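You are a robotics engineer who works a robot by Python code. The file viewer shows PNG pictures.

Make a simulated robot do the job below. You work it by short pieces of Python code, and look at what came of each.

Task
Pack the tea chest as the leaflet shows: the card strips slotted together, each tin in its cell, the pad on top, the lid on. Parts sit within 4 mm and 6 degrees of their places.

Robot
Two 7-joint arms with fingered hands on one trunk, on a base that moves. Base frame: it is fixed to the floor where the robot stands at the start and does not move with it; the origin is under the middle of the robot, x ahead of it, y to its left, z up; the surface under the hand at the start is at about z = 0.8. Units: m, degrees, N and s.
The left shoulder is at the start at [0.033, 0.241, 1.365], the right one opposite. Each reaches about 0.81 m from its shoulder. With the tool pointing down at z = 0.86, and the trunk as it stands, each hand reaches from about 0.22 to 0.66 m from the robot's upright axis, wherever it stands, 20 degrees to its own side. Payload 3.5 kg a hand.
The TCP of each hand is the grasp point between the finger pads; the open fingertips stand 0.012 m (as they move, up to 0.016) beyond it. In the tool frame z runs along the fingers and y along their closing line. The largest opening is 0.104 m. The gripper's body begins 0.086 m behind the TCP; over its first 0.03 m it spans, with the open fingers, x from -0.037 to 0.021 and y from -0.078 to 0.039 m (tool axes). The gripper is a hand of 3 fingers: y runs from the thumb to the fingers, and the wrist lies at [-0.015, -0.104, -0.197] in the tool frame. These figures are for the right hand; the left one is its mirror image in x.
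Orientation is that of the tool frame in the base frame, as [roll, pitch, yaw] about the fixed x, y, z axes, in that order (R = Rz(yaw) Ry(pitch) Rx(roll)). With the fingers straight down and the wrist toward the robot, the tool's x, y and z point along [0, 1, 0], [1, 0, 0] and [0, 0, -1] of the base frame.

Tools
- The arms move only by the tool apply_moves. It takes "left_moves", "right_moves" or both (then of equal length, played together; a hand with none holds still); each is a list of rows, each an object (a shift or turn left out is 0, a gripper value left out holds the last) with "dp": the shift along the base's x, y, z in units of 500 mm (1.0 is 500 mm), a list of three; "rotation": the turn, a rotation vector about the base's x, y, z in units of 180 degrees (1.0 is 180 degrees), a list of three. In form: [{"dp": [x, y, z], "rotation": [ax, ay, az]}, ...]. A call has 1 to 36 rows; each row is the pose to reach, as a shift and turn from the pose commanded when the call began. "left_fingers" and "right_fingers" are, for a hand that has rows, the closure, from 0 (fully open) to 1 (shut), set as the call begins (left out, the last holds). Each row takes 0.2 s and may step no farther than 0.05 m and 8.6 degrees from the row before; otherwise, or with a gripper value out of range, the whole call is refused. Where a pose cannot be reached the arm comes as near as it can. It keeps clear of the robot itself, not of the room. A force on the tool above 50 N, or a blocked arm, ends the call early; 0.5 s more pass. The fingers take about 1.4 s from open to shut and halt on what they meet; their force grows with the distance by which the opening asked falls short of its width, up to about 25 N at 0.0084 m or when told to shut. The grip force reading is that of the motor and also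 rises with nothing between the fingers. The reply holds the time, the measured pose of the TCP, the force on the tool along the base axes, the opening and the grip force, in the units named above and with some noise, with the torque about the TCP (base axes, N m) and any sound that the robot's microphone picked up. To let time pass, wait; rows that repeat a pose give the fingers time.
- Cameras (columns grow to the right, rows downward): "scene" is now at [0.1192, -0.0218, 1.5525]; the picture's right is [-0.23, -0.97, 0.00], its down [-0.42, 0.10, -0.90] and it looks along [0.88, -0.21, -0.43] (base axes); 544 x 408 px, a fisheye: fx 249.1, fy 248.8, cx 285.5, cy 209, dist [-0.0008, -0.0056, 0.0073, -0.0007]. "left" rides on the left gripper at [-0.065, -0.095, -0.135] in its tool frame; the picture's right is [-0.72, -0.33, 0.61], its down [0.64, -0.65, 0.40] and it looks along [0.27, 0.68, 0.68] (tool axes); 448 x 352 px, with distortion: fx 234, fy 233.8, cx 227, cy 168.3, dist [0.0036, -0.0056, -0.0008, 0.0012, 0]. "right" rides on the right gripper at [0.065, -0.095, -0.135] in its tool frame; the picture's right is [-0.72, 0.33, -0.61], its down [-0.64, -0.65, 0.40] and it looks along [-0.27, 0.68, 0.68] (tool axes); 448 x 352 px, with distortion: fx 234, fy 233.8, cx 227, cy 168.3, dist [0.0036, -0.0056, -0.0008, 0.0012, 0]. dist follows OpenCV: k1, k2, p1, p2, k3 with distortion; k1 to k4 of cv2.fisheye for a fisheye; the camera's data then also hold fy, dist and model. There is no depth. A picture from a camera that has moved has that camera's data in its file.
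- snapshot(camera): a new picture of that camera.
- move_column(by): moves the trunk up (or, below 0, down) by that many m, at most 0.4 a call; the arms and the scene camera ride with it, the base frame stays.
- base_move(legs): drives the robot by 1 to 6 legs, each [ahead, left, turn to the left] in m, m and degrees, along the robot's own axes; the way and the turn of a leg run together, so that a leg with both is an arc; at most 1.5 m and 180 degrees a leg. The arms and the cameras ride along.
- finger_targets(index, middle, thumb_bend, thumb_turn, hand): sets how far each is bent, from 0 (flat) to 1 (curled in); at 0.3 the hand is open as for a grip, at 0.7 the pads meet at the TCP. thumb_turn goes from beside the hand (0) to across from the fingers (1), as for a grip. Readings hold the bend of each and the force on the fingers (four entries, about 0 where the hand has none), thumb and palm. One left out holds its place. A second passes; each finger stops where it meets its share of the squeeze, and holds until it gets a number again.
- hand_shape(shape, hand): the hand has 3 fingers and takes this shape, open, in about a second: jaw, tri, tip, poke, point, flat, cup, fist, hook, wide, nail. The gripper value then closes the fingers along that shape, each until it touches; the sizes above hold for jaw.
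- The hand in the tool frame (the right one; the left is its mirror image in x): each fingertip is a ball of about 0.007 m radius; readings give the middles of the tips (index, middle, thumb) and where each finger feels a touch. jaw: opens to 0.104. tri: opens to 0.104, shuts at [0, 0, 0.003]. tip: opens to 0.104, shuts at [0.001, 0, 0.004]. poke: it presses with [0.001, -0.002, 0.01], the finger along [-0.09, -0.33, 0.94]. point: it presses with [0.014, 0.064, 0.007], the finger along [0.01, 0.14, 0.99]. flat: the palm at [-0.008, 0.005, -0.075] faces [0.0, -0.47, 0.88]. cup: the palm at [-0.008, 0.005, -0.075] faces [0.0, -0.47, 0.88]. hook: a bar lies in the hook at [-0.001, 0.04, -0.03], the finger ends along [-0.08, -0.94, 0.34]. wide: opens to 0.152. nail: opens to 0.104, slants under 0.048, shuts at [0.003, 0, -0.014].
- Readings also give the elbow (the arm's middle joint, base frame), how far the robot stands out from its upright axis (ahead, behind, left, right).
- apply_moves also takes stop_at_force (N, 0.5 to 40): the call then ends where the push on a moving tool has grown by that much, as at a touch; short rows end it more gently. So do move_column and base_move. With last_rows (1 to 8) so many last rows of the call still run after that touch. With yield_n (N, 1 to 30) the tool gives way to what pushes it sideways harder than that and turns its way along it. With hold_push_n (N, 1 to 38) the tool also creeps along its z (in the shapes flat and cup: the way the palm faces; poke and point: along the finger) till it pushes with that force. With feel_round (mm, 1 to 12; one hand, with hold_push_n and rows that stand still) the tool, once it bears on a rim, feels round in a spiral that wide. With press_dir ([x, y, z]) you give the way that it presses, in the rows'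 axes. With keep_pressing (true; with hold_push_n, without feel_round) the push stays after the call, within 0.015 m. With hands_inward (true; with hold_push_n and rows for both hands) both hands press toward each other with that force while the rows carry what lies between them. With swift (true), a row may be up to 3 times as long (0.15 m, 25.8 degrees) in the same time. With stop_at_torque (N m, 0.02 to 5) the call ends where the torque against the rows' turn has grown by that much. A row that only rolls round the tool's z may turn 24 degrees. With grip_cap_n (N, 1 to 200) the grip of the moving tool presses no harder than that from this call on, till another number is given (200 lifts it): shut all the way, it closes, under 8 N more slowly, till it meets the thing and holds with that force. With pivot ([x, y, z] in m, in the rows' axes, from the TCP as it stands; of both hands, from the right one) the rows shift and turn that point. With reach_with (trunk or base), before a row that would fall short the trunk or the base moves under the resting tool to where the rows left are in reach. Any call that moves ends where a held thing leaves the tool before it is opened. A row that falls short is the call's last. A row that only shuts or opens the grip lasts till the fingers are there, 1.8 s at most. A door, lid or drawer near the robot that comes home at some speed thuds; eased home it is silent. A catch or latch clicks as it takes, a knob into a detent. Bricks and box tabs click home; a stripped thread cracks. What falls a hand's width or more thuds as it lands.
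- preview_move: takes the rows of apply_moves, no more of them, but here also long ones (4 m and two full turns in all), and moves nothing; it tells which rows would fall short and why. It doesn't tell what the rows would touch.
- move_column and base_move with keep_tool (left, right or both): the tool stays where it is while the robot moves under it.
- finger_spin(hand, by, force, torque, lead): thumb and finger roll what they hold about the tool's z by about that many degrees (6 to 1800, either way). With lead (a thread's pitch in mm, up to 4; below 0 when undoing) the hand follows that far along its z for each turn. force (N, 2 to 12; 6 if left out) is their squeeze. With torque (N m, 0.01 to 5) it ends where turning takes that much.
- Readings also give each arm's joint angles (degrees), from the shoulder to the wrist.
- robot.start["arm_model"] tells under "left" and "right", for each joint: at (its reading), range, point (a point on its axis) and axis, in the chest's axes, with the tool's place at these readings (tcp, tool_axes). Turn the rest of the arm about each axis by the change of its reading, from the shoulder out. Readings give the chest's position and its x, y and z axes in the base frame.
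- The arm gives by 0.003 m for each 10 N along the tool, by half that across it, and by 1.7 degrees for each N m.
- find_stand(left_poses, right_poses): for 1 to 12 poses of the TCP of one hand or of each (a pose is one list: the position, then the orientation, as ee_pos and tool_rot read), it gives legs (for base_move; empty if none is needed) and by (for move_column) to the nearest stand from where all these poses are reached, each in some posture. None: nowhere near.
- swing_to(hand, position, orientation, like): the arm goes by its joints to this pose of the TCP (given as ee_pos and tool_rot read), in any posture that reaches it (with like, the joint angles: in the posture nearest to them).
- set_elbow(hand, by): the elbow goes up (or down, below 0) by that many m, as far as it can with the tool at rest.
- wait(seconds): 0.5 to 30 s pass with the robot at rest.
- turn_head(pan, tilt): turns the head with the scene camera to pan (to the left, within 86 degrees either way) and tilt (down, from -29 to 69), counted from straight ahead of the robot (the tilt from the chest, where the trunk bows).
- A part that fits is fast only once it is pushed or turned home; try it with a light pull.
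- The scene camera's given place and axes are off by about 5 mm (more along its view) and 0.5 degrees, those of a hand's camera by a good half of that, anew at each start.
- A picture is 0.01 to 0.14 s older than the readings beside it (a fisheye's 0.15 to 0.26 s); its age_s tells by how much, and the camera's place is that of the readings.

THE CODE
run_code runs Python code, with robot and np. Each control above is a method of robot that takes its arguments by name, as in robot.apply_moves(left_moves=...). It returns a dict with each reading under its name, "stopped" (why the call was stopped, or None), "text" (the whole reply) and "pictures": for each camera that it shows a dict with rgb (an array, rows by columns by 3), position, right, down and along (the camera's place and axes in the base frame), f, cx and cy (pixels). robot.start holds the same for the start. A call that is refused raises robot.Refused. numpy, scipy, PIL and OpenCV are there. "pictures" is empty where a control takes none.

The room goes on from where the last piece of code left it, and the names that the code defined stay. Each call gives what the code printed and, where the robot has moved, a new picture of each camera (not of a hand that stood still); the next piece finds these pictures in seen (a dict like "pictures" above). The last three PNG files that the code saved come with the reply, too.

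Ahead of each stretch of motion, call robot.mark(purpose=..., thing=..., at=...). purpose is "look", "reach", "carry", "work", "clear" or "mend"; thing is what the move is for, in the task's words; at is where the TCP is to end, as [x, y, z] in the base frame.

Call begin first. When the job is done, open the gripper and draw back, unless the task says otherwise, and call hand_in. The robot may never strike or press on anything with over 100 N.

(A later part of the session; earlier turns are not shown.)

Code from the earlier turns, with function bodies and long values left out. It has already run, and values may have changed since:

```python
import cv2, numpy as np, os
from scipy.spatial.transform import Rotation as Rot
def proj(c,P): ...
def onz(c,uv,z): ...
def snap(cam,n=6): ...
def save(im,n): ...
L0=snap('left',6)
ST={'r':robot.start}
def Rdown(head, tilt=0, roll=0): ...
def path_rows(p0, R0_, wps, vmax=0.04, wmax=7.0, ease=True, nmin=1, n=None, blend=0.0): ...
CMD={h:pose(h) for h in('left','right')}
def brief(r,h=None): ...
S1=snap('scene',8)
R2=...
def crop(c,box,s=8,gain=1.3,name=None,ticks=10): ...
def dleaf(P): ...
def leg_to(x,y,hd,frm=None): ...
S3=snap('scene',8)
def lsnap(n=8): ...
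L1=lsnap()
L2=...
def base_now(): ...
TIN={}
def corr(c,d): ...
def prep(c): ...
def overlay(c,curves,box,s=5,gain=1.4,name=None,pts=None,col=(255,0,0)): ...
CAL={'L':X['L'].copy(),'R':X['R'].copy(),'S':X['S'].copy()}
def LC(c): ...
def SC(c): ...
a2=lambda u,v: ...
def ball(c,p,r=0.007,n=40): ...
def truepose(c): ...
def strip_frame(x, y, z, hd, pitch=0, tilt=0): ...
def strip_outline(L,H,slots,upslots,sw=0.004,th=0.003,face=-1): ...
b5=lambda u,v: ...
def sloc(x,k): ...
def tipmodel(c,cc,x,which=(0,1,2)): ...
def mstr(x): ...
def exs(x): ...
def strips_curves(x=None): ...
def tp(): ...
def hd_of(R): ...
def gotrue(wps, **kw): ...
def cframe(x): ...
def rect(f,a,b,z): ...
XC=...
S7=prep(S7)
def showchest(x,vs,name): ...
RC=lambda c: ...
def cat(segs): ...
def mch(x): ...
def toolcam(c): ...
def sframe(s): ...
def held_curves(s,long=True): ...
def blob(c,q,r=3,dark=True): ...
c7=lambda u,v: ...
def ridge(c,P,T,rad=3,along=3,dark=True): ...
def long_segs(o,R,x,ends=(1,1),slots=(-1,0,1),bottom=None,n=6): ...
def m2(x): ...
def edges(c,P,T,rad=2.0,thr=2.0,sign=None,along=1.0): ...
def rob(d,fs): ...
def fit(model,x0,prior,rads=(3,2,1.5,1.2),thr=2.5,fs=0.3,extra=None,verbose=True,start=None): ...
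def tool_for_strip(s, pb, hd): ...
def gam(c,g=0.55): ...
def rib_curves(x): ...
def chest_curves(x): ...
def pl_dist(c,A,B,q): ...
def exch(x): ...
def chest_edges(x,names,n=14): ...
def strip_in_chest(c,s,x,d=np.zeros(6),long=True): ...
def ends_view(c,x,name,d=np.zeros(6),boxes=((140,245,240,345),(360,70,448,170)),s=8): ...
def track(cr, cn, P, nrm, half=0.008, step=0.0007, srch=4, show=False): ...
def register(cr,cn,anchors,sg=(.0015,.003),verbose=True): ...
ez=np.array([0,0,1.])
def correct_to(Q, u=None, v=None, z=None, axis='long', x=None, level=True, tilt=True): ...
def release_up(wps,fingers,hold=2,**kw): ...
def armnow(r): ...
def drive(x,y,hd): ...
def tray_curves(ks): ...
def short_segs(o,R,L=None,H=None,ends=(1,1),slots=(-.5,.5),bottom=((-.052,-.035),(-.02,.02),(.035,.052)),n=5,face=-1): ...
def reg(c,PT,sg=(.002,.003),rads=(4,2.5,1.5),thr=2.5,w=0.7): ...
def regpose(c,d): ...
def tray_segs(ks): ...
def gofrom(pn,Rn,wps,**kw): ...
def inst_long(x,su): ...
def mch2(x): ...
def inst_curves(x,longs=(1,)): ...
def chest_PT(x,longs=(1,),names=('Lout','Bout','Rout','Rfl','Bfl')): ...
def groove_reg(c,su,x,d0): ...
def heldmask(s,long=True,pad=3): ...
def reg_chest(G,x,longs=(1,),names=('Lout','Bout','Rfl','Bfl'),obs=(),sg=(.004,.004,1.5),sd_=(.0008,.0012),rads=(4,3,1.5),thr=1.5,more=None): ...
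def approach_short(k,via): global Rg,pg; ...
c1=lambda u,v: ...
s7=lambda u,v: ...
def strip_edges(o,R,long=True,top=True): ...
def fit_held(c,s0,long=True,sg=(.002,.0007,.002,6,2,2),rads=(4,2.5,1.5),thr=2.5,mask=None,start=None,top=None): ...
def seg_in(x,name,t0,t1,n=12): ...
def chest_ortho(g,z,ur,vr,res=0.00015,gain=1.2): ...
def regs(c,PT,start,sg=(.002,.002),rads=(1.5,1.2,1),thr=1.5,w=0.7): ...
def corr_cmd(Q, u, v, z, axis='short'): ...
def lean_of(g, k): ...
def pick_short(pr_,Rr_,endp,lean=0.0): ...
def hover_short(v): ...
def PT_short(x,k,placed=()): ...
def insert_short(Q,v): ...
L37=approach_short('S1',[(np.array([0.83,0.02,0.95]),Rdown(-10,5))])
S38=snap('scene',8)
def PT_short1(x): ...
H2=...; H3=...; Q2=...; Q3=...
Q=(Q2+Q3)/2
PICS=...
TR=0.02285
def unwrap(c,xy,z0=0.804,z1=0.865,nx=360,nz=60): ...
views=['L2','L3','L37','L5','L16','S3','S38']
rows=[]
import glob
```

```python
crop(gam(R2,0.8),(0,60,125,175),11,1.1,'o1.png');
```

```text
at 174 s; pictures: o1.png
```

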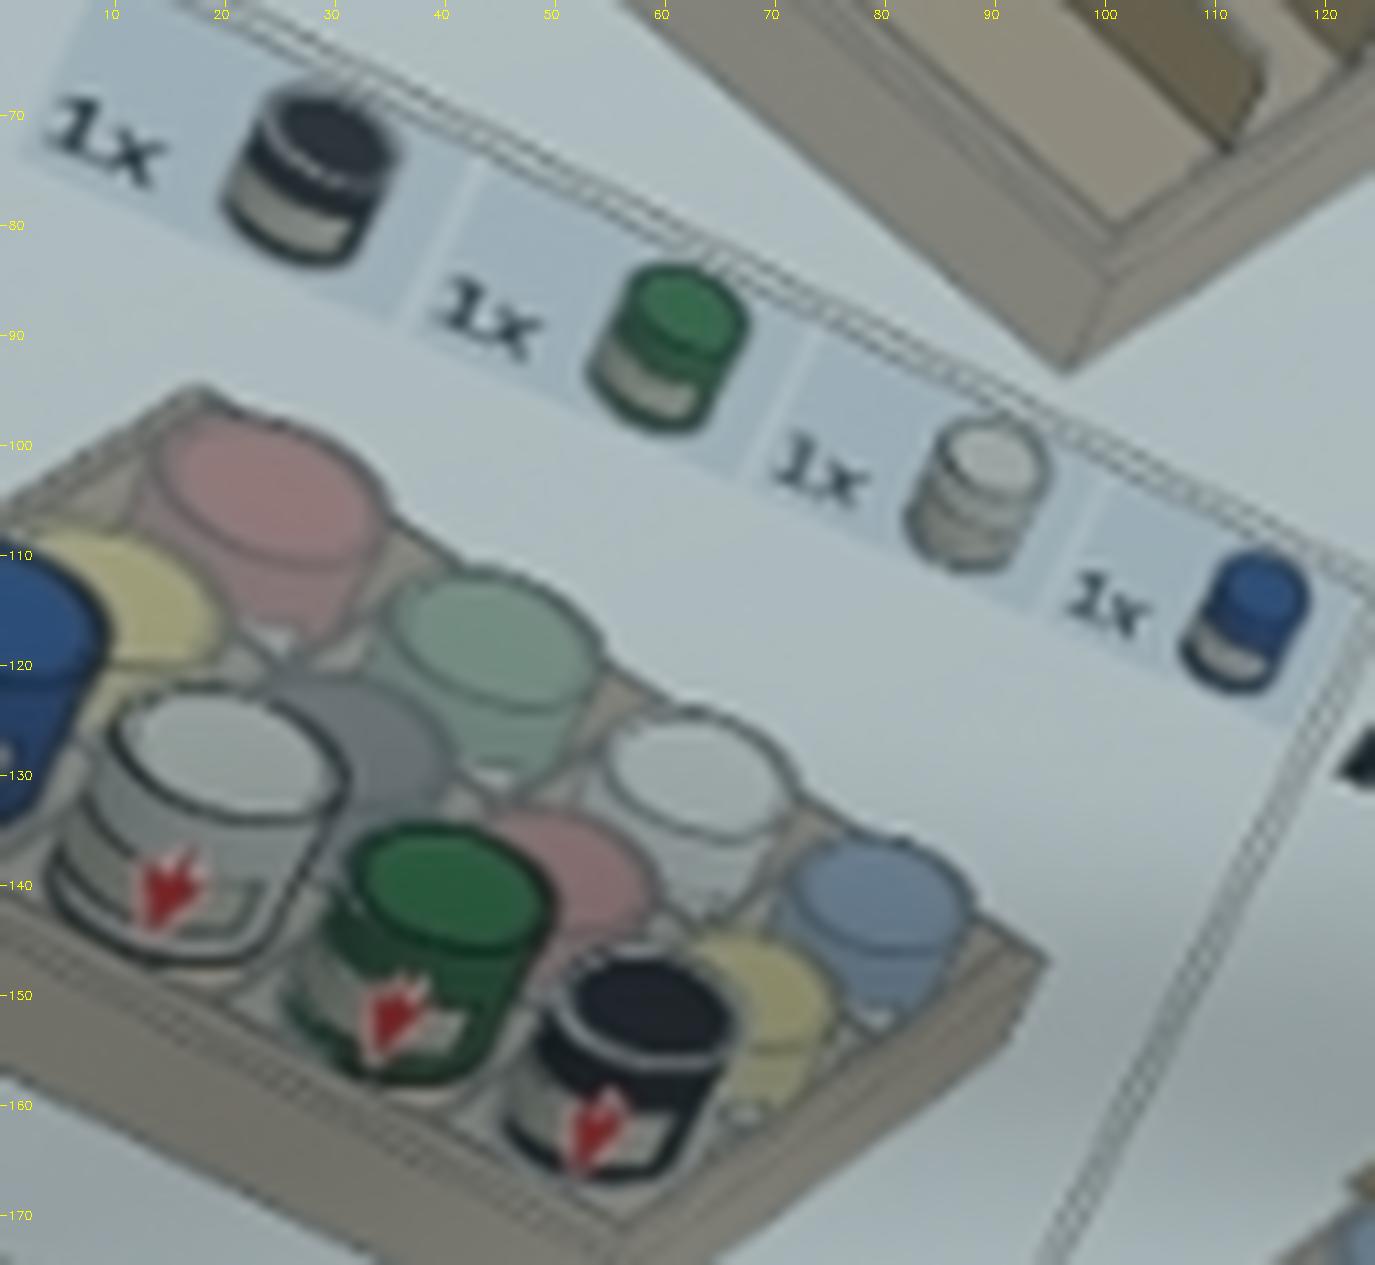

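```python
def unwrap2(c,xy,a0=60,a1=380,z0=0.804,z1=0.865,s=3,nz=110,g=0.6,r=0.0222,stretch=False):
    nx=(a1-a0)*s; az=np.radians(np.linspace(a0,a1,nx,endpoint=False)); zz=np.linspace(z1,z0,nz)
    P=np.stack([xy[0]+r*np.cos(az)[None,:]+0*zz[:,None],xy[1]+r*np.sin(az)[None,:]+0*zz[:,None],zz[:,None]+0*az[None,:]],-1)
    q=np.nan_to_num(proj(c,P.reshape(-1,3)),nan=-10).reshape(nz,nx,2).astype(np.float32)
    src=c.get('flt',c['rgb']).astype(np.float32); src=255*(np.clip(src,0,255)/255)**g
    im=cv2.remap(src,q[...,0],q[...,1],cv2.INTER_CUBIC)
    V=c['position']-P; V/=np.linalg.norm(V[...,:2],axis=-1,keepdims=True); fac=V[...,0]*np.cos(az)+V[...,1]*np.sin(az)
    if stretch:
        m=(fac>0.3)&(im.sum(2)>0); lo,hi=np.percentile(im[m],[2,99]); im=(im-lo)/(hi-lo)*230+10
    im[fac<0.05]=0; im=np.ascontiguousarray(np.clip(im,0,255).astype(np.uint8))
    for a in range((a0//10+1)*10,a1,10):
        x=(a-a0)*s; cv2.line(im,(x,nz-8),(x,nz),(255,255,0),1)
        if a%20==0: cv2.putText(im,str(a%360),(x-12,nz-10),0,0.35,(255,255,0),1)
    return im
rows=[]
for k,v in [('red1','L2'),('red1','L3'),('red2','L2'),('green1','L3'),('green1','L37'),('green2','L3'),('white1','L2'),('white2','L2'),('blue1','L2'),('blue2','L32'),('blue2','L16'),('yellow1','L2'),('black1','L2'),('black2','L2')]:
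    im=unwrap2(LC(PICS[v]),TIN[k],s=2,nz=100,stretch=True); cv2.putText(im,k+' '+v,(4,14),0,0.5,(255,255,0),1); rows.append(im)
save(np.hstack([np.vstack(rows[:7]),np.vstack(rows[7:])]),'o1.png')
```

```text
at 174 s; pictures: o1.png
```

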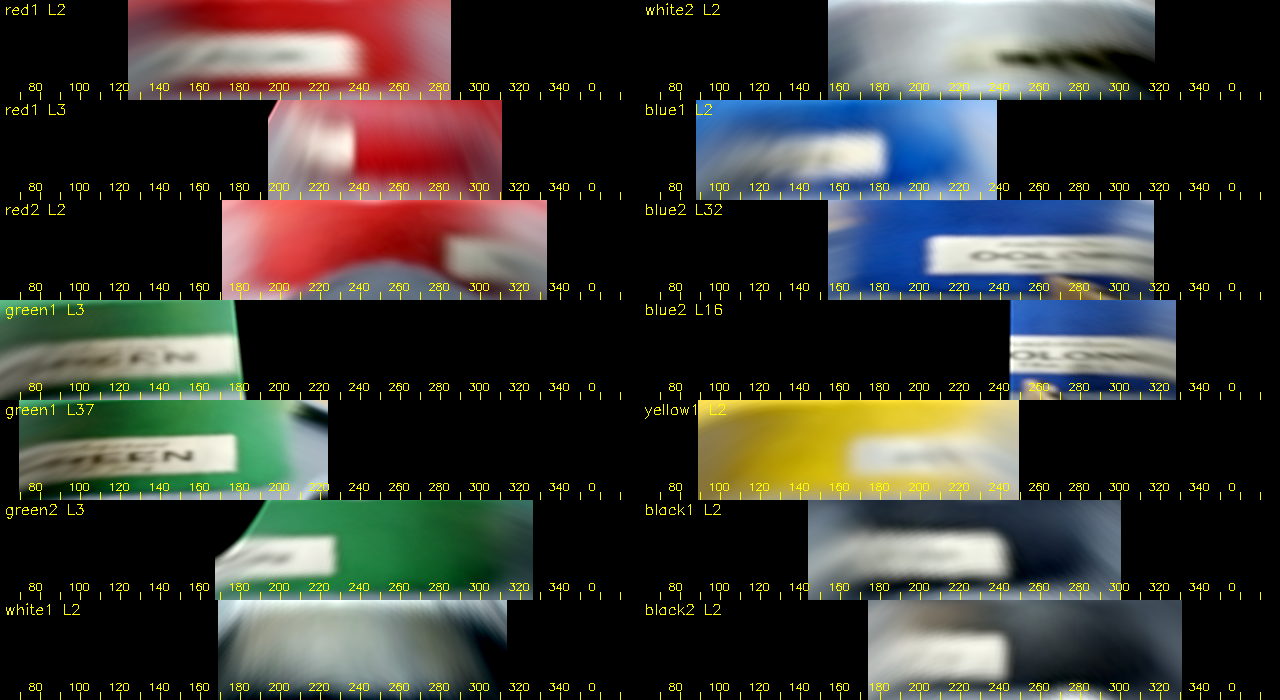

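```python
AZ=dict(red1=175,red2=346,green1=115,green2=165,white2=277,blue1=120,blue2=267,yellow1=228,yellow2=273,black1=181,black2=181,white1=60)
FRONT=XC['c'][2]+180
def wrap(a): return (a+180)%360-180
def foot_clear(xy,hd,others,yo=0.036):
    if not len(others): return 0.05
    h=np.radians(hd); ey_=np.array([np.cos(h),np.sin(h)]); ex_=np.array([-np.sin(h),np.cos(h)]); O=np.array(others)-xy; X=O@ex_; Y=O@ey_
    out=[]
    for x,y0,y1,r in((-.0085,yo-.001,yo+.012,.0075),(.0085,yo-.001,yo+.012,.0075),(-.0025,-yo-.007,-yo,.0085)):
        out.append((np.hypot(X-x,Y-np.clip(Y,y0,y1))-r-TR).min())
    return min(out)
def ranges(ok,hs):
    s='';st=None
    for h,o in zip(hs,ok):
        if o and st is None: st=h
        if not o and st is not None: s+='[%d,%d] '%(st,h-2); st=None
    if st is not None: s+='[%d,%d]'%(st,hs[-1])
    return s
hs=np.arange(-130,101,2)
for k in TIN:
    print(k,ranges([foot_clear(TIN[k],h,[v for j,v in TIN.items() if j!=k])>0.003 for h in hs],hs),' Hk for Hp=-82:',wrap(-82+AZ[k]-FRONT).round(),' -164:',wrap(-164+AZ[k]-FRONT).round())
r=ST['r']; b=base_now(r) if base_now.__code__.co_argcount else base_now(); print(b)
cp0,_,_=armnow(r); Rb=Rot.from_euler('z',b[2],degrees=True).as_matrix(); CREL=(Rb.T@(cp0[0]-np.r_[b[0],b[1],0]),Rb.T@cp0[1]); print(CREL)
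def cpose(bx,by,hd):
    Rb=Rot.from_euler('z',hd,degrees=True).as_matrix(); return np.r_[bx,by,0]+Rb@CREL[0],Rb@CREL[1]
f=cframe(XC); CELL={(i,j):f(0.055-0.055*i,0.0825-0.055*j,0)[:2] for i in range(3) for j in range(4)}
print({k:v.round(3).tolist() for k,v in CELL.items()})
hs=np.arange(-200,60,2)
for nm,cell,oth in(('back L->R',(0,1),[(0,0)]),('mid first',(1,0),[(0,0),(0,1)]),('mid L->R',(1,1),[(0,0),(0,1),(0,2),(1,0)]),('mid R->L',(1,1),[(0,0),(0,1),(0,2),(1,2)]),('mid last R',(1,3),[(0,2),(0,3),(1,2)]),('mid between',(1,1),[(0,0),(0,1),(0,2),(1,2),(1,0)])):
    print(nm,ranges([foot_clear(CELL[cell],h,[CELL[o] for o in oth],0.033)>0.002 for h in hs],hs))
```

```text
red1 [-130,-34] [2,100]  Hk for Hp=-82: -58.0  -164: -140.0
red2 [-70,-54] [26,42] [96,100]  Hk for Hp=-82: 113.0  -164: 31.0
green1 [-130,100]  Hk for Hp=-82: -118.0  -164: 160.0
green2 [-130,100]  Hk for Hp=-82: -68.0  -164: -150.0
white1 [-130,-126] [-66,-16]   Hk for Hp=-82: -173.0  -164: 105.0
white2 [-130,-46] [12,100]  Hk for Hp=-82: 44.0  -164: -38.0
blue1 [-130,-24] [32,100]  Hk for Hp=-82: -113.0  -164: 165.0
blue2 [-130,100]  Hk for Hp=-82: 34.0  -164: -48.0
yellow1 [-130,-34] [-14,-14] [6,100]  Hk for Hp=-82: -5.0  -164: -87.0
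yellow2 [-130,-28] [48,100]  Hk for Hp=-82: 40.0  -164: -42.0
black1 [-126,-46] [38,100]  Hk for Hp=-82: -52.0  -164: -134.0
black2 [-4,32]   Hk for Hp=-82: -52.0  -164: -134.0
[  0.1028  -0.4488 -59.5342]
(array([ 0.0531, -0.    ,  1.1802]), array([[ 0.9887,  0.    ,  0.15  ],
       [-0.    ,  1.    , -0.0002],
       [-0.15  ,  0.0001,  0.9887]]))
{(0, 0): [0.791, -0.658], (0, 1): [0.764, -0.706], (0, 2): [0.737, -0.754], (0, 3): [0.711, -0.803], (1, 0): [0.742, -0.632], (1, 1): [0.716, -0.68], (1, 2): [0.689, -0.728], (1, 3): [0.663, -0.776], (2, 0): [0.694, -0.605], (2, 1): [0.668, -0.653], (2, 2): [0.641, -0.701], (2, 3): [0.614, -0.749]}
back L->R [-200,-160] [-84,12] 
mid first [-174,-90] [-78,-78] [20,58]
mid L->R [-174,-160] [-78,-78] 
mid R->L [-174,-168] [20,20] 
mid last R [-174,-160] [-84,-78] 
mid between [-174,-168]
at 174 s; pictures: none, as the robot has not moved
```

```python
def side_view(c,x=-0.012,res=0.00025):
    tc=toolcam(gam(c)); ys=np.arange(-0.08,0.085,res); zs=np.arange(-0.075,0.025,res)
    Y,Z=np.meshgrid(ys,zs); P=np.stack([np.full_like(Y,x),Y,Z],-1)
    q=np.nan_to_num(proj(tc,P.reshape(-1,3)),nan=-10).reshape(*Y.shape,2).astype(np.float32)
    im=np.ascontiguousarray(np.clip(cv2.remap(tc['flt'].astype(np.float32),q[...,0],q[...,1],cv2.INTER_CUBIC)*1.2,0,255).astype(np.uint8))
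    for y in np.arange(-0.08,0.085,0.01):
        X=int((y+0.08)/res); cv2.line(im,(X,0),(X,im.shape[0]),(255,255,0),1) if abs(y)<1e-6 else cv2.line(im,(X,im.shape[0]-8),(X,im.shape[0]),(255,255,0),1); cv2.putText(im,'%.0f'%(y*1e3),(X-10,im.shape[0]-12),0,0.35,(255,255,0),1)
        for z in np.arange(-0.07,0.025,0.01): cv2.circle(im,(X,int((z+0.075)/res)),1,(255,0,0),-1)
    for z in np.arange(-0.07,0.025,0.01): cv2.putText(im,'%.0f'%(z*1e3),(2,int((z+0.075)/res)+4),0,0.35,(255,255,0),1)
    return im
save(np.vstack([np.hstack([side_view(L0),side_view(L1)]),np.hstack([side_view(L2),side_view(L37)])]),'o1.png')
```

```text
at 174 s; pictures: o1.png
```

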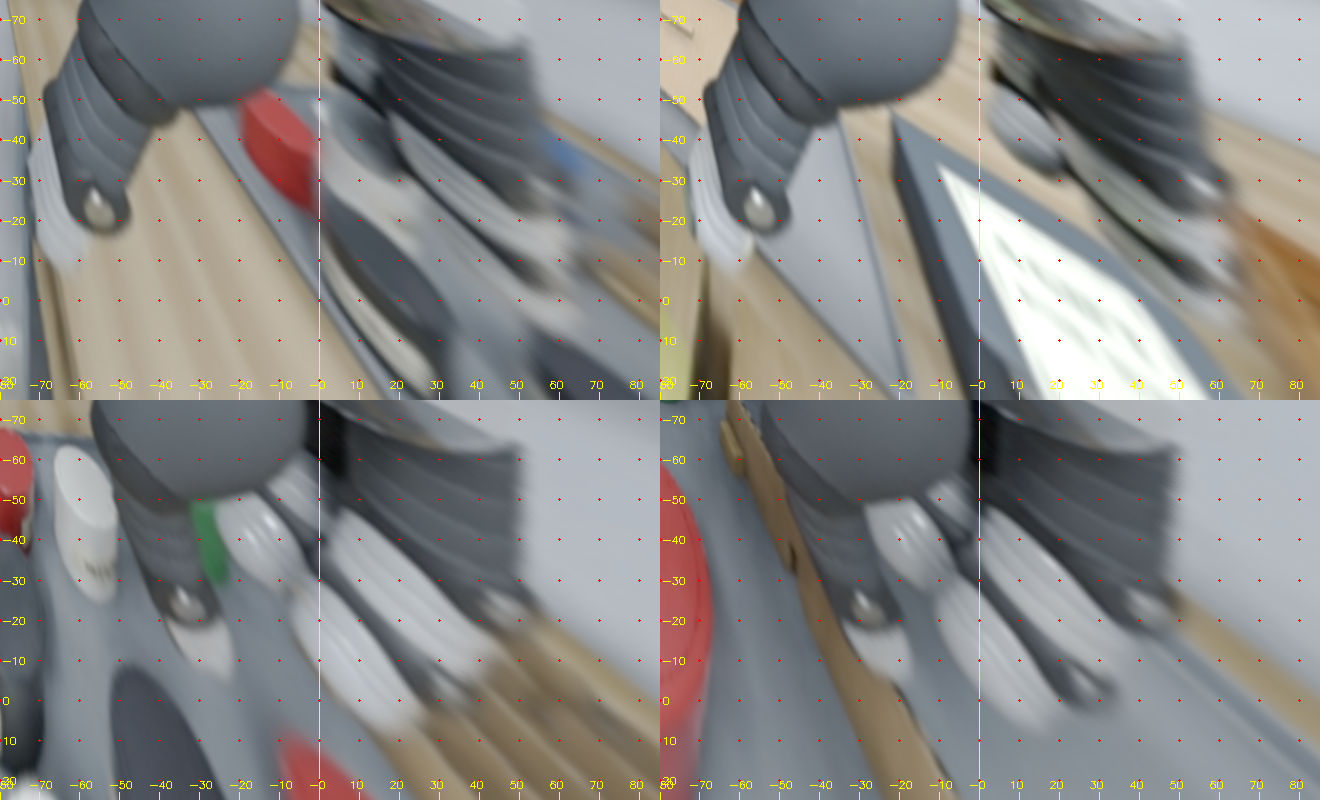

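```python
print(r['text'][900:2600])
g=corr(gam(L37),CAL['L']); crop(g,(60,200,220,352),6,1.2,'o1.png')
g=corr(gam(L2),CAL['L']); crop(g,(60,200,260,352),6,1.2,'o2.png');
crop(gam(S3),(20,100,300,330),5,1.2,'o3.png');
```

```text
ertips: [[0.0066, 0.0576, 0.0029], [-0.0113, 0.0584, 0.0038], [0.0001, -0.0585, 0.0015]]
right_joint angles: [-54.4, 30.2, 18.2, 97.4, 84.4, -28.8, -74.1]
right_elbow: [-0.3157, -0.5308, 1.0344]
left joints allow a turn about the tool's z of: [70.0, -150.0]
trunk travel left (down, up): [-0.273, 0.481]
robot x, y, heading: [0.1006, -0.4489, -59.2]
stands out: [0.533, 0.24, 0.601, 0.528]
chest position: [0.1297, -0.4946, 1.1802]
chest axes: [[0.5013, -0.8522, -0.15], [0.8619, 0.507, 0.0001], [0.0759, -0.1294, 0.9887]]
head pan, tilt: [62.0, 44.9]
stopped in row 20 (left hand): the force on the tool changed by as much as was asked; the commanded pose now lies on the row's line, as far along as the tool got
at 174 s; pictures: o1.png, o2.png, o3.png
```

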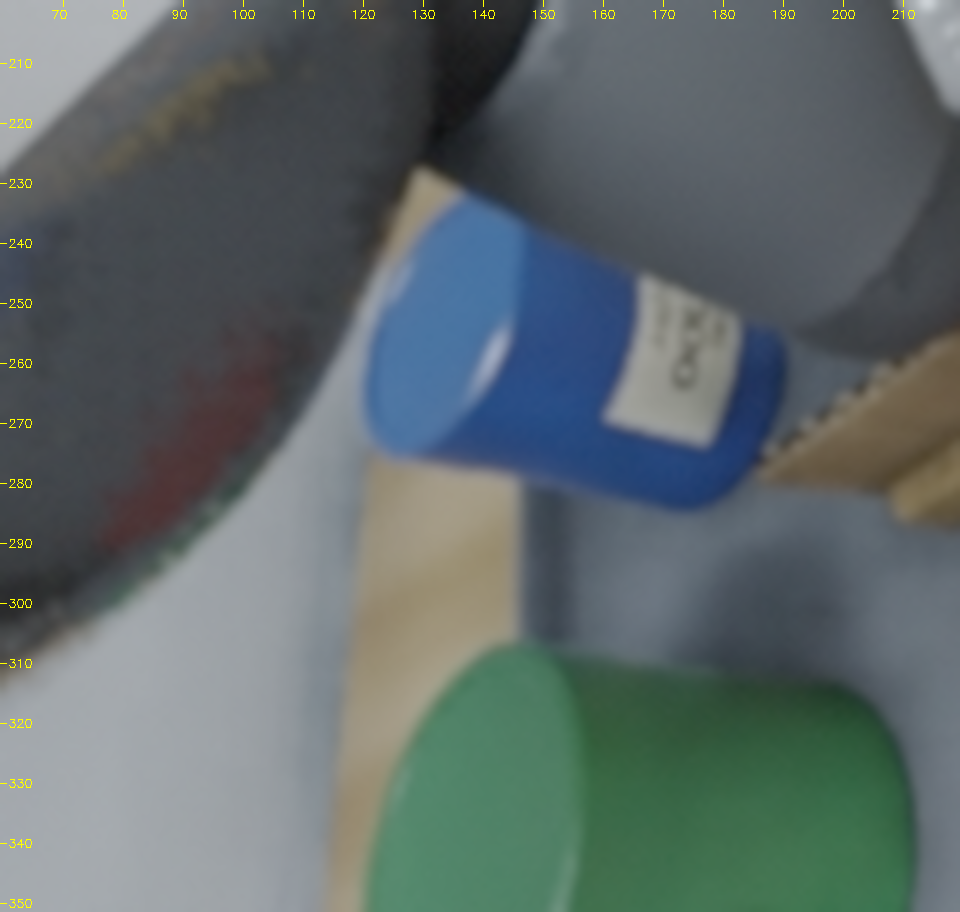

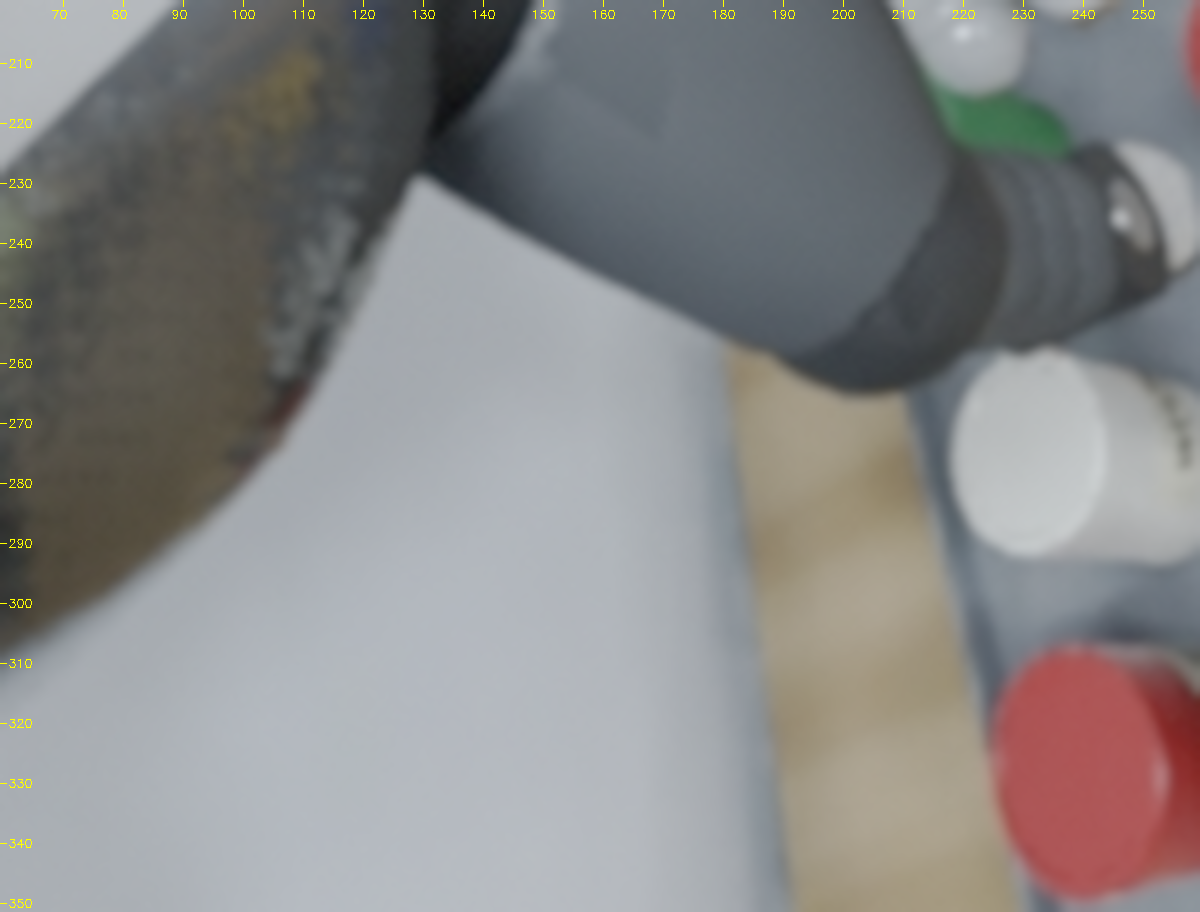

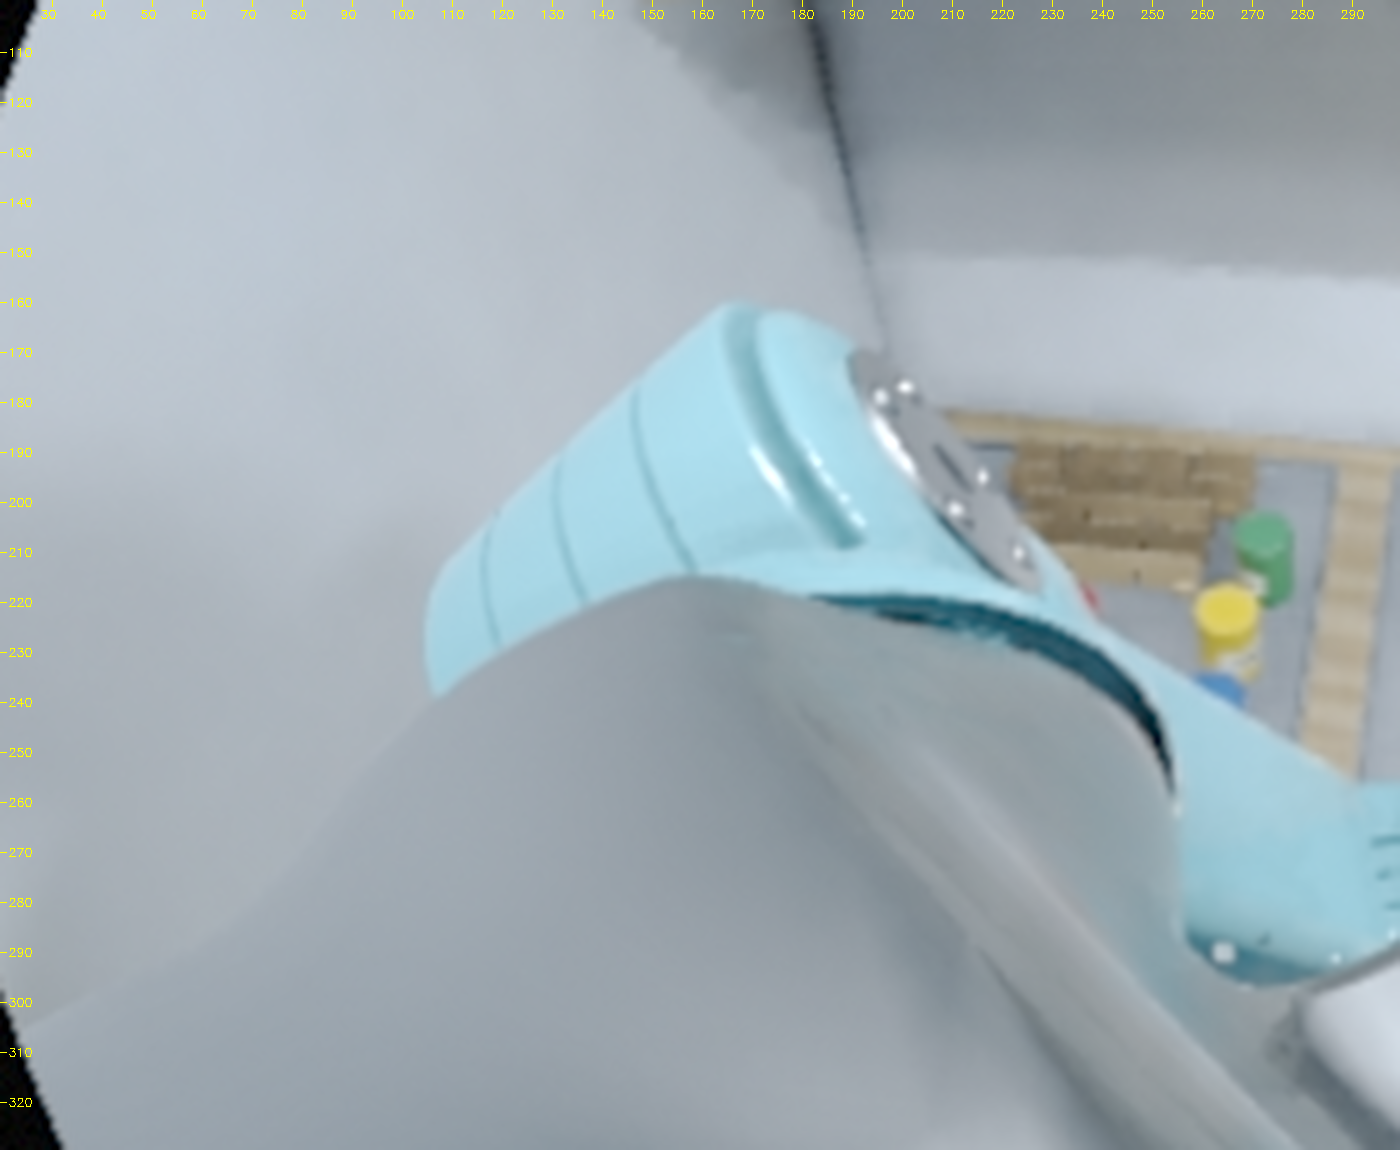

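```python
for c,pts in((LC(L2),[(180.5,258),(192,350)]),(LC(L37),[(120.5,280),(114,350)])):
    print([onz(c,p,0.80).round(3) for p in pts])
S41=snap('scene',8)
a=crop(gam(S41),(50,40,150,190),6,1.2); b=crop(gam(S1),(120,80,220,230),6,1.2); save(np.hstack([a,b]),'o1.png')
```

```text
[array([[0.889, 0.443, 0.8  ]]), array([[0.725, 0.46 , 0.8  ]])]
[array([[1.007, 0.431, 0.8  ]]), array([[0.919, 0.439, 0.8  ]])]
at 174 s; pictures: o1.png
```

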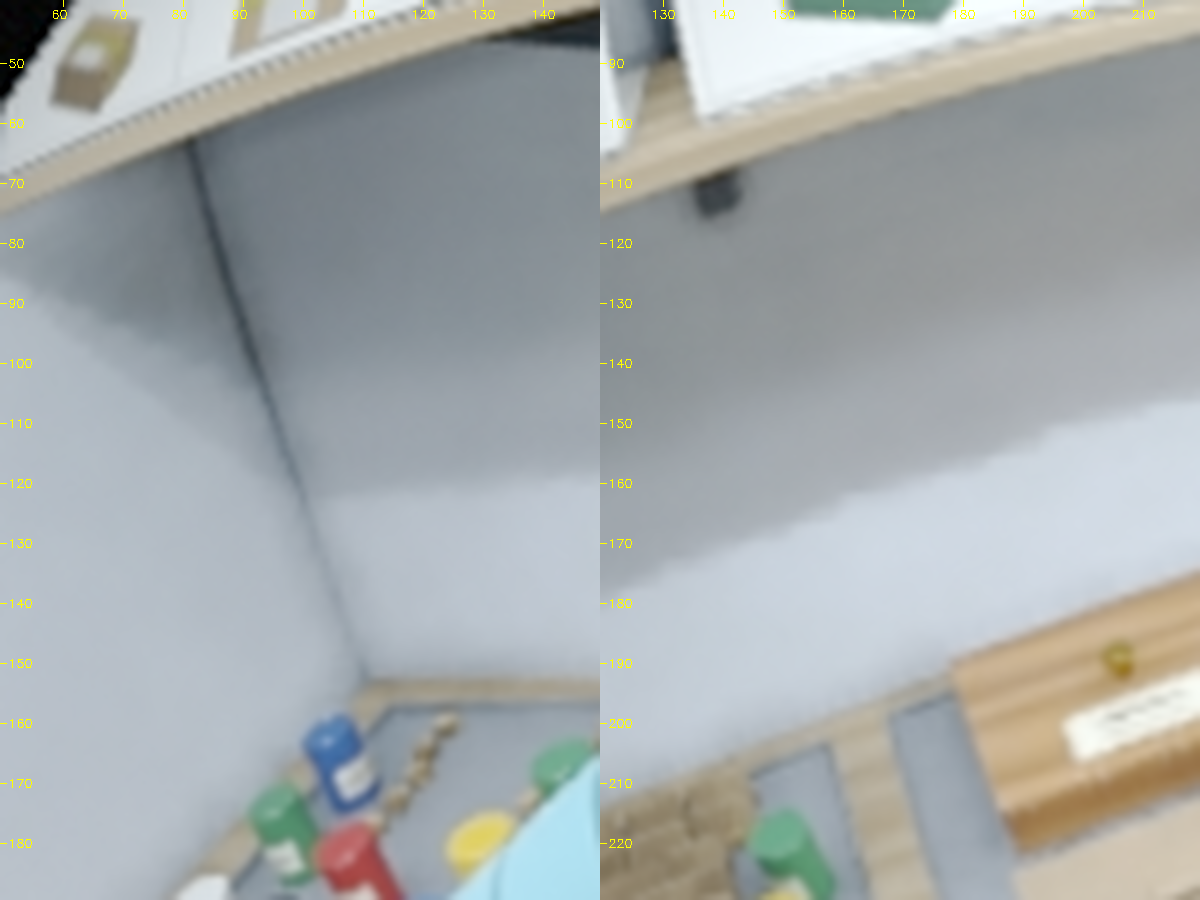

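```python
TOFF=np.array([0.0025,0.0006,-0.005]); TH_=0.0605; ZT_TRAY=0.8645; ZT_CH=0.8097+TH_; ZH=0.955
def tin_pose(xy,zt,hd,tilt=0,roll=0,off=None):
    R=Rdown(hd,tilt,roll); return np.r_[xy,zt]-R.apply(TOFF if off is None else off),R
WR=np.array([0.015,-0.104,-0.197]); CAMT=np.array([-0.065,-0.095,-0.135])
def shoulder(b):
    cp=cpose(*b); return cp[0]+cp[1]@np.array([0.02,0.2405,0])
def wall(P): P=np.atleast_2d(P); return 0.443+0.095*(0.889-P[:,0])-P[:,1]
def stands_for(p,R,dmin=0.51,dmax=0.555,azr=(0,45)):
    w=p+R.apply(WR); out=[]
    for by in np.arange(-0.55,0.13,0.01):
        for hd in np.arange(-90,1,2.5):
            for back in (0,0.02,0.04):
                b=(0.14+0.085*by-back,by,hd); s=shoulder(b); d=np.linalg.norm(w-s); az=wrap(np.degrees(np.arctan2(*(w-s)[1::-1]))-hd)
                if dmin<=d<=dmax and azr[0]<=az<=azr[1]: out.append((*b,d,az))
    return np.array(out)
def dcost(a,b): return np.hypot(np.hypot(a[...,0]-b[...,0],a[...,1]-b[...,1])/0.2,(a[...,2]-b[...,2])/40)
PLAN=[('red1',(0,0),-64),('green2',(0,1),-24),('white2',(0,2),-80),('blue1',(0,3),-50),('yellow1',(1,0),-110),('black1',(1,1),-80),('red2',(1,2),-167),('yellow2',(1,3),-80),('blue2',(2,0),-100)]
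sets=[]
for k,cell,Hp in PLAN:
    Hk=wrap(Hp+AZ[k]-FRONT)
    sets.append((k,Hk,stands_for(*tin_pose(TIN[k],ZT_TRAY,Hk)))); sets.append((cell,Hp,stands_for(*tin_pose(CELL[cell],ZT_CH,Hp),azr=(10,45))))
def dp(sets,b0):
    cost=dcost(np.array(b0),sets[0][2]); back=[]
    for i in range(1,len(sets)):
        C=cost[:,None]+dcost(sets[i-1][2][:,None,:],sets[i][2][None,:,:]); back.append(C.argmin(0)); cost=C.min(0)
    j=cost.argmin(); idx=[j]
    for bk in back[::-1]: j=bk[j]; idx.append(j)
    return [s[2][j] for s,j in zip(sets,idx[::-1])]
print([len(s[2]) for s in sets])
STANDS=dp(sets,base_now())
for s,b in zip(sets,STANDS): print(s[0],round(s[1]),b.round(3))
```

```text
[367, 526, 287, 243, 223, 409, 373, 210, 395, 553, 217, 329, 70, 149, 64, 214, 110, 377]
red1 -40 [  0.124  -0.19  -17.5     0.553  44.884]
(0, 0) -64 [  0.117  -0.27  -55.      0.555  12.475]
green2 -10 [  0.132  -0.09  -20.      0.545  44.249]
(0, 1) -24 [  0.097  -0.27  -62.5     0.553  10.039]
white2 46 [  0.079  -0.25  -15.      0.555  44.227]
(0, 2) -80 [  0.11   -0.35  -55.      0.55   10.373]
blue1 -81 [  0.117  -0.27  -17.5     0.549  44.455]
(0, 3) -50 [  0.069  -0.37  -60.      0.539  10.242]
yellow1 -33 [  0.096  -0.28  -20.      0.551  43.919]
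(1, 0) -110 [  0.11   -0.35  -47.5     0.553  14.318]
black1 -50 [  0.103  -0.2   -12.5     0.55   43.173]
(1, 1) -80 [  0.075  -0.3   -52.5     0.553  10.286]
red2 28 [ 0.076 -0.28  -7.5    0.546 44.795]
(1, 2) -167 [  0.093  -0.55  -50.      0.551  20.538]
yellow2 42 [  0.058  -0.5   -10.      0.513  43.83 ]
(1, 3) -80 [  0.072  -0.33  -60.      0.536  10.518]
blue2 16 [  0.139  -0.01  -30.      0.552  43.394]
(2, 0) -100 [  0.127  -0.15  -60.      0.554  10.618]
at 174 s; pictures: none, as the robot has not moved
```

```python
def Tb(b): return np.r_[b[0],b[1],0],Rot.from_euler('z',b[2],degrees=True)
def rel_pose(p,R,b_to,b_from):
    o1,R1=Tb(b_to); o0_,R0=Tb(b_from); M=R0*R1.inv(); return o0_+M.apply(p-o1),M*R
def bnow(): return np.array(ST['r']['robot x, y, heading'],float)
def drive_path(b0,b1,n=15):
    lg=leg_to(*b1[:3],frm=b0); out=[]
    for t in np.linspace(0,1,n):
        th=np.radians(lg[2]*t); V=np.eye(2)*t if abs(th)<1e-4 else t*np.array([[np.sin(th),-(1-np.cos(th))],[1-np.cos(th),np.sin(th)]])/th
        d=V@np.array(lg[:2]); a=np.radians(b0[2]); out.append((b0[0]+np.cos(a)*d[0]-np.sin(a)*d[1],b0[1]+np.sin(a)*d[0]+np.cos(a)*d[1],b0[2]+lg[2]*t))
    return out
def rows_poses(p0,R0,rows): return [(p0+0.5*np.array(r.get('dp',[0,0,0])),Rot.from_rotvec(np.pi*np.array(r.get('rotation',[0,0,0])))*R0) for r in rows]
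def check_path(poses,b0,b1=None):
    L=[(p,R,b0) for p,R in poses]
    if b1 is not None:
        dpth=drive_path(b0,b1); L+=[(*rel_pose(*poses[-1],b0,b),b) for b in dpth]
        print('base margin to bench',min(0.41+0.085*b[1]-b[0]-0.24 for b in dpth).round(3),end='  ')
    o={}
    for p,R,b in L:
        w=p+R.apply(WR); cam=p+R.apply(CAMT); s=shoulder(b)
        for k,v in dict(cam=dleaf(cam)[0],wrist=dleaf(w)[0],arm=dleaf(np.linspace(s,w,15)).min(),tcp=dleaf(p)[0],wall=wall(np.array([w,cam,p])).min(),reach=0.583-np.linalg.norm(w-s)).items(): o[k]=min(o.get(k,9),v)
    print({k:round(float(v),3) for k,v in o.items()})
    return o
def replan(plan,b0):
    sets=[]
    for k,cell,Hp in plan:
        Hk=wrap(Hp+AZ[k]-FRONT)
        sets.append((k,Hk,stands_for(*tin_pose(TIN[k],ZT_TRAY,Hk),dmin=0.505,dmax=0.545))); sets.append((cell,Hp,stands_for(*tin_pose(CELL[cell],ZT_CH,Hp),dmin=0.49,dmax=0.535,azr=(10,45))))
    S=dp(sets,b0); return {s[0]:b[:3] for s,b in zip(sets,S)}
STAND=replan(PLAN,bnow()); print({k:v.round(2).tolist() for k,v in STAND.items()})
def turn_wps(p0,R0,p1,R1,h0,h1,n=3):
    # waypoints from (p0,R0) to (p1,R1), turning about z from heading h0 to h1 the given way round
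    D=Rot.from_euler('z',h1-h0,degrees=True); res=(D.inv()*R1*R0.inv()).as_rotvec()
    return [(p0+(p1-p0)*t,Rot.from_euler('z',(h1-h0)*t,degrees=True)*Rot.from_rotvec(res*t)*R0) for t in np.linspace(0,1,n+1)[1:]]
def head_of(R): y=R.apply([0,1,0]); return np.degrees(np.arctan2(y[1],y[0]))
def unwrap_h(h,b): return (h-b[2]+150)%360-150+b[2]
def plan_out(k,Hk,lift=0.035,tilt=0,roll=0):
    b0=bnow(); b1=STAND[k]; p,R=CMD['left']
    pt,Rt=tin_pose(TIN[k],ZT_TRAY,Hk,tilt,roll); ph=pt.copy(); ph[2]=ZH
    pr,Rr=rel_pose(ph,Rt,b1,b0)
    p1=p+ez*lift; p2=p+ez*(lift+0.025)
    wps=[(p1,R)]+turn_wps(p2,R,pr,Rr,unwrap_h(head_of(R),b0),unwrap_h(head_of(Rr),b0))
    wps.insert(1,(p2,R))
    rows=path_rows(p,R,wps,vmax=0.03,wmax=7.5,blend=1.2)
    o=check_path(rows_poses(p,R,rows),b0,b1)
    t=robot.preview_move(left_moves=path_rows(p,R,wps+[rel_pose(pt,Rt,b1,b0)],vmax=0.045,wmax=8.3,ease=False))['text']; print(len(rows),'rows; to',pr.round(3),round(head_of(Rr)),t[:300])
    return wps,b1,pt,Rt
wps,b1,pt,Rt=plan_out('red1',-40,lift=0.04)
```

```text
{'red1': [0.13, -0.17, -17.5], (0, 0): [0.12, -0.29, -57.5], 'green2': [0.13, -0.09, -20.0], (0, 1): [0.12, -0.27, -65.0], 'white2': [0.1, -0.24, -15.0], (0, 2): [0.11, -0.39, -52.5], 'blue1': [0.12, -0.26, -17.5], (0, 3): [0.09, -0.35, -62.5], 'yellow1': [0.12, -0.28, -20.0], (1, 0): [0.11, -0.36, -52.5], 'black1': [0.12, -0.2, -12.5], (1, 1): [0.09, -0.32, -52.5], 'red2': [0.08, -0.27, -7.5], (1, 2): [0.09, -0.54, -57.5], 'yellow2': [0.06, -0.49, -10.0], (1, 3): [0.07, -0.37, -57.5], 'blue2': [0.14, 0.01, -32.5], (2, 0): [0.13, -0.14, -67.5]}
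base margin to bench 0.005  {'cam': 0.208, 'wrist': 0.273, 'arm': 0.117, 'tcp': 0.264, 'wall': 0.191, 'reach': 0.054}
10 rows; to [ 0.853 -0.641  0.955] -82 every row is in reach
left fingertips at the last pose, as now bent (base frame): [[0.848, -0.646, 0.855], [0.865, -0.644, 0.856], [0.851, -0.634, 0.857]]
at 174 s; pictures: scene
```

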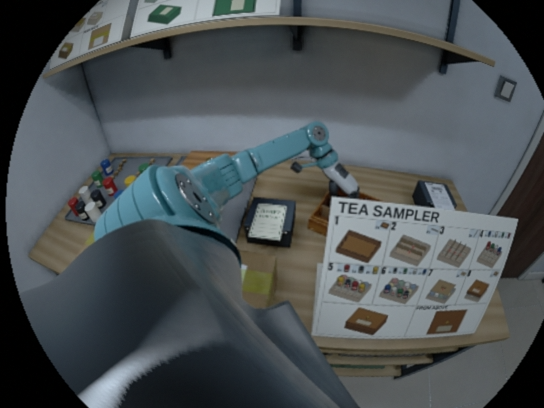

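```python
def dcost(a,b):
    dy=b[...,1]-a[...,1]; th=np.radians(b[...,2]-a[...,2]); ma=0.17+0.085*a[...,1]-a[...,0]; mb=0.17+0.085*b[...,1]-b[...,0]
    sag=dy*np.tan(th/4)/2; m=np.min([ma*(1-t)+mb*t-sag*4*t*(1-t) for t in(0.25,0.5,0.75)],0)
    return np.hypot(np.hypot(a[...,0]-b[...,0],dy)/0.2,(a[...,2]-b[...,2])/40)+200*np.clip(0.022-m,0,None)
STAND=replan(PLAN,bnow()); print({k:v.round(2).tolist() for k,v in STAND.items()})
wps,b1,pt,Rt=plan_out('red1',-40,lift=0.04)
```

```text
{'red1': [0.09, -0.12, -22.5], (0, 0): [0.12, -0.26, -62.5], 'green2': [0.11, -0.06, -22.5], (0, 1): [0.09, -0.3, -62.5], 'white2': [0.1, -0.24, -15.0], (0, 2): [0.11, -0.39, -52.5], 'blue1': [0.1, -0.23, -20.0], (0, 3): [0.09, -0.35, -62.5], 'yellow1': [0.1, -0.25, -22.5], (1, 0): [0.11, -0.34, -55.0], 'black1': [0.1, -0.18, -15.0], (1, 1): [0.09, -0.32, -52.5], 'red2': [0.08, -0.27, -7.5], (1, 2): [0.07, -0.55, -62.5], 'yellow2': [0.06, -0.49, -10.0], (1, 3): [0.07, -0.37, -57.5], 'blue2': [0.14, 0.01, -32.5], (2, 0): [0.11, -0.16, -67.5]}
base margin to bench 0.021  {'cam': 0.209, 'wrist': 0.273, 'arm': 0.118, 'tcp': 0.264, 'wall': 0.191, 'reach': 0.052}
10 rows; to [ 0.865 -0.636  0.955] -77 every row is in reach
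left fingertips at the last pose, as now bent (base frame): [[0.861, -0.641, 0.855], [0.878, -0.638, 0.856], [0.863, -0.629, 0.857]]
at 174 s; pictures: scene
```

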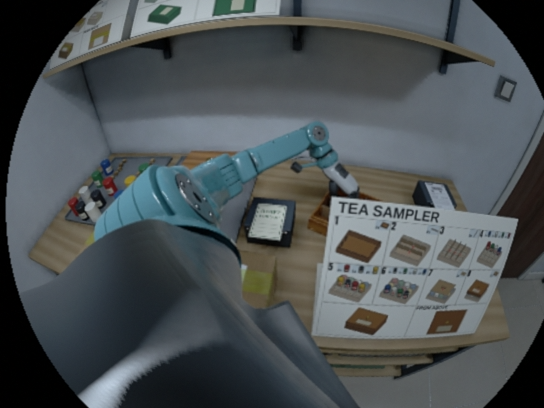

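```python
def do_out(wps,b1,pt,fingers,thing_from,thing_to):
    robot.mark(purpose='clear',thing=thing_from,at=wps[-1][0].tolist())
    r=release_up(wps,fingers,vmax=0.03,wmax=7.5,blend=1.2); brief(r,'left')
    if r['stopped']: return None,None
    c0=prep(lsnap())
    robot.mark(purpose='reach',thing=thing_to,at=[pt[0],pt[1],ZH])
    r=drive(*b1); brief(r,'left')
    return c0,prep(lsnap())
C0,K=do_out(wps,b1,pt,0.86,'short card strip','red tin')
LOG={'strips':C0,'red1_hover':K}
crop(gam(C0),(130,60,448,352),3,1.1,'o1.png')
def tin_curves(xy,zt,h=TH_):
    a=np.radians(np.arange(0,361,6)); return [np.c_[xy[0]+TR*np.cos(a),xy[1]+TR*np.sin(a),np.full(len(a),z)] for z in(zt,zt-h)]
overlay(LC(gam(K)),sum([tin_curves(v,ZT_TRAY) for v in TIN.values()],[]),(130,60,448,352),4,1.1,'o2.png');
```

```text
left p [0.8642, -0.634, 0.9552] rot [179.7, -0.1, 13.4] F [0.5, 0.4, 0.0] T [-0.01, -0.01, 0.02] w 0.0164 gf 0.0 elb [0.6366, -0.3694, 1.0838] q [52.9, 61.0, -14.8, 62.1, 76.1, -76.1, -34.8]
t 177.9 base [0.1006, -0.4489, -59.2] chest [0.1299, -0.4945, 1.1802] stopped None
left p [0.8137, 0.1867, 0.9541] rot [179.7, -0.2, 50.2] F [-0.1, 0.0, 0.1] T [-0.01, 0.0, -0.03] w 0.0164 gf 0.1 elb [0.4716, 0.2606, 1.085] q [52.9, 60.9, -14.8, 62.0, 76.0, -76.0, -34.9]
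t 180.4 base [0.0946, -0.128, -22.7] chest [0.1434, -0.1445, 1.1792] stopped None
at 180 s; pictures: scene, right, left, o1.png, o2.png
```

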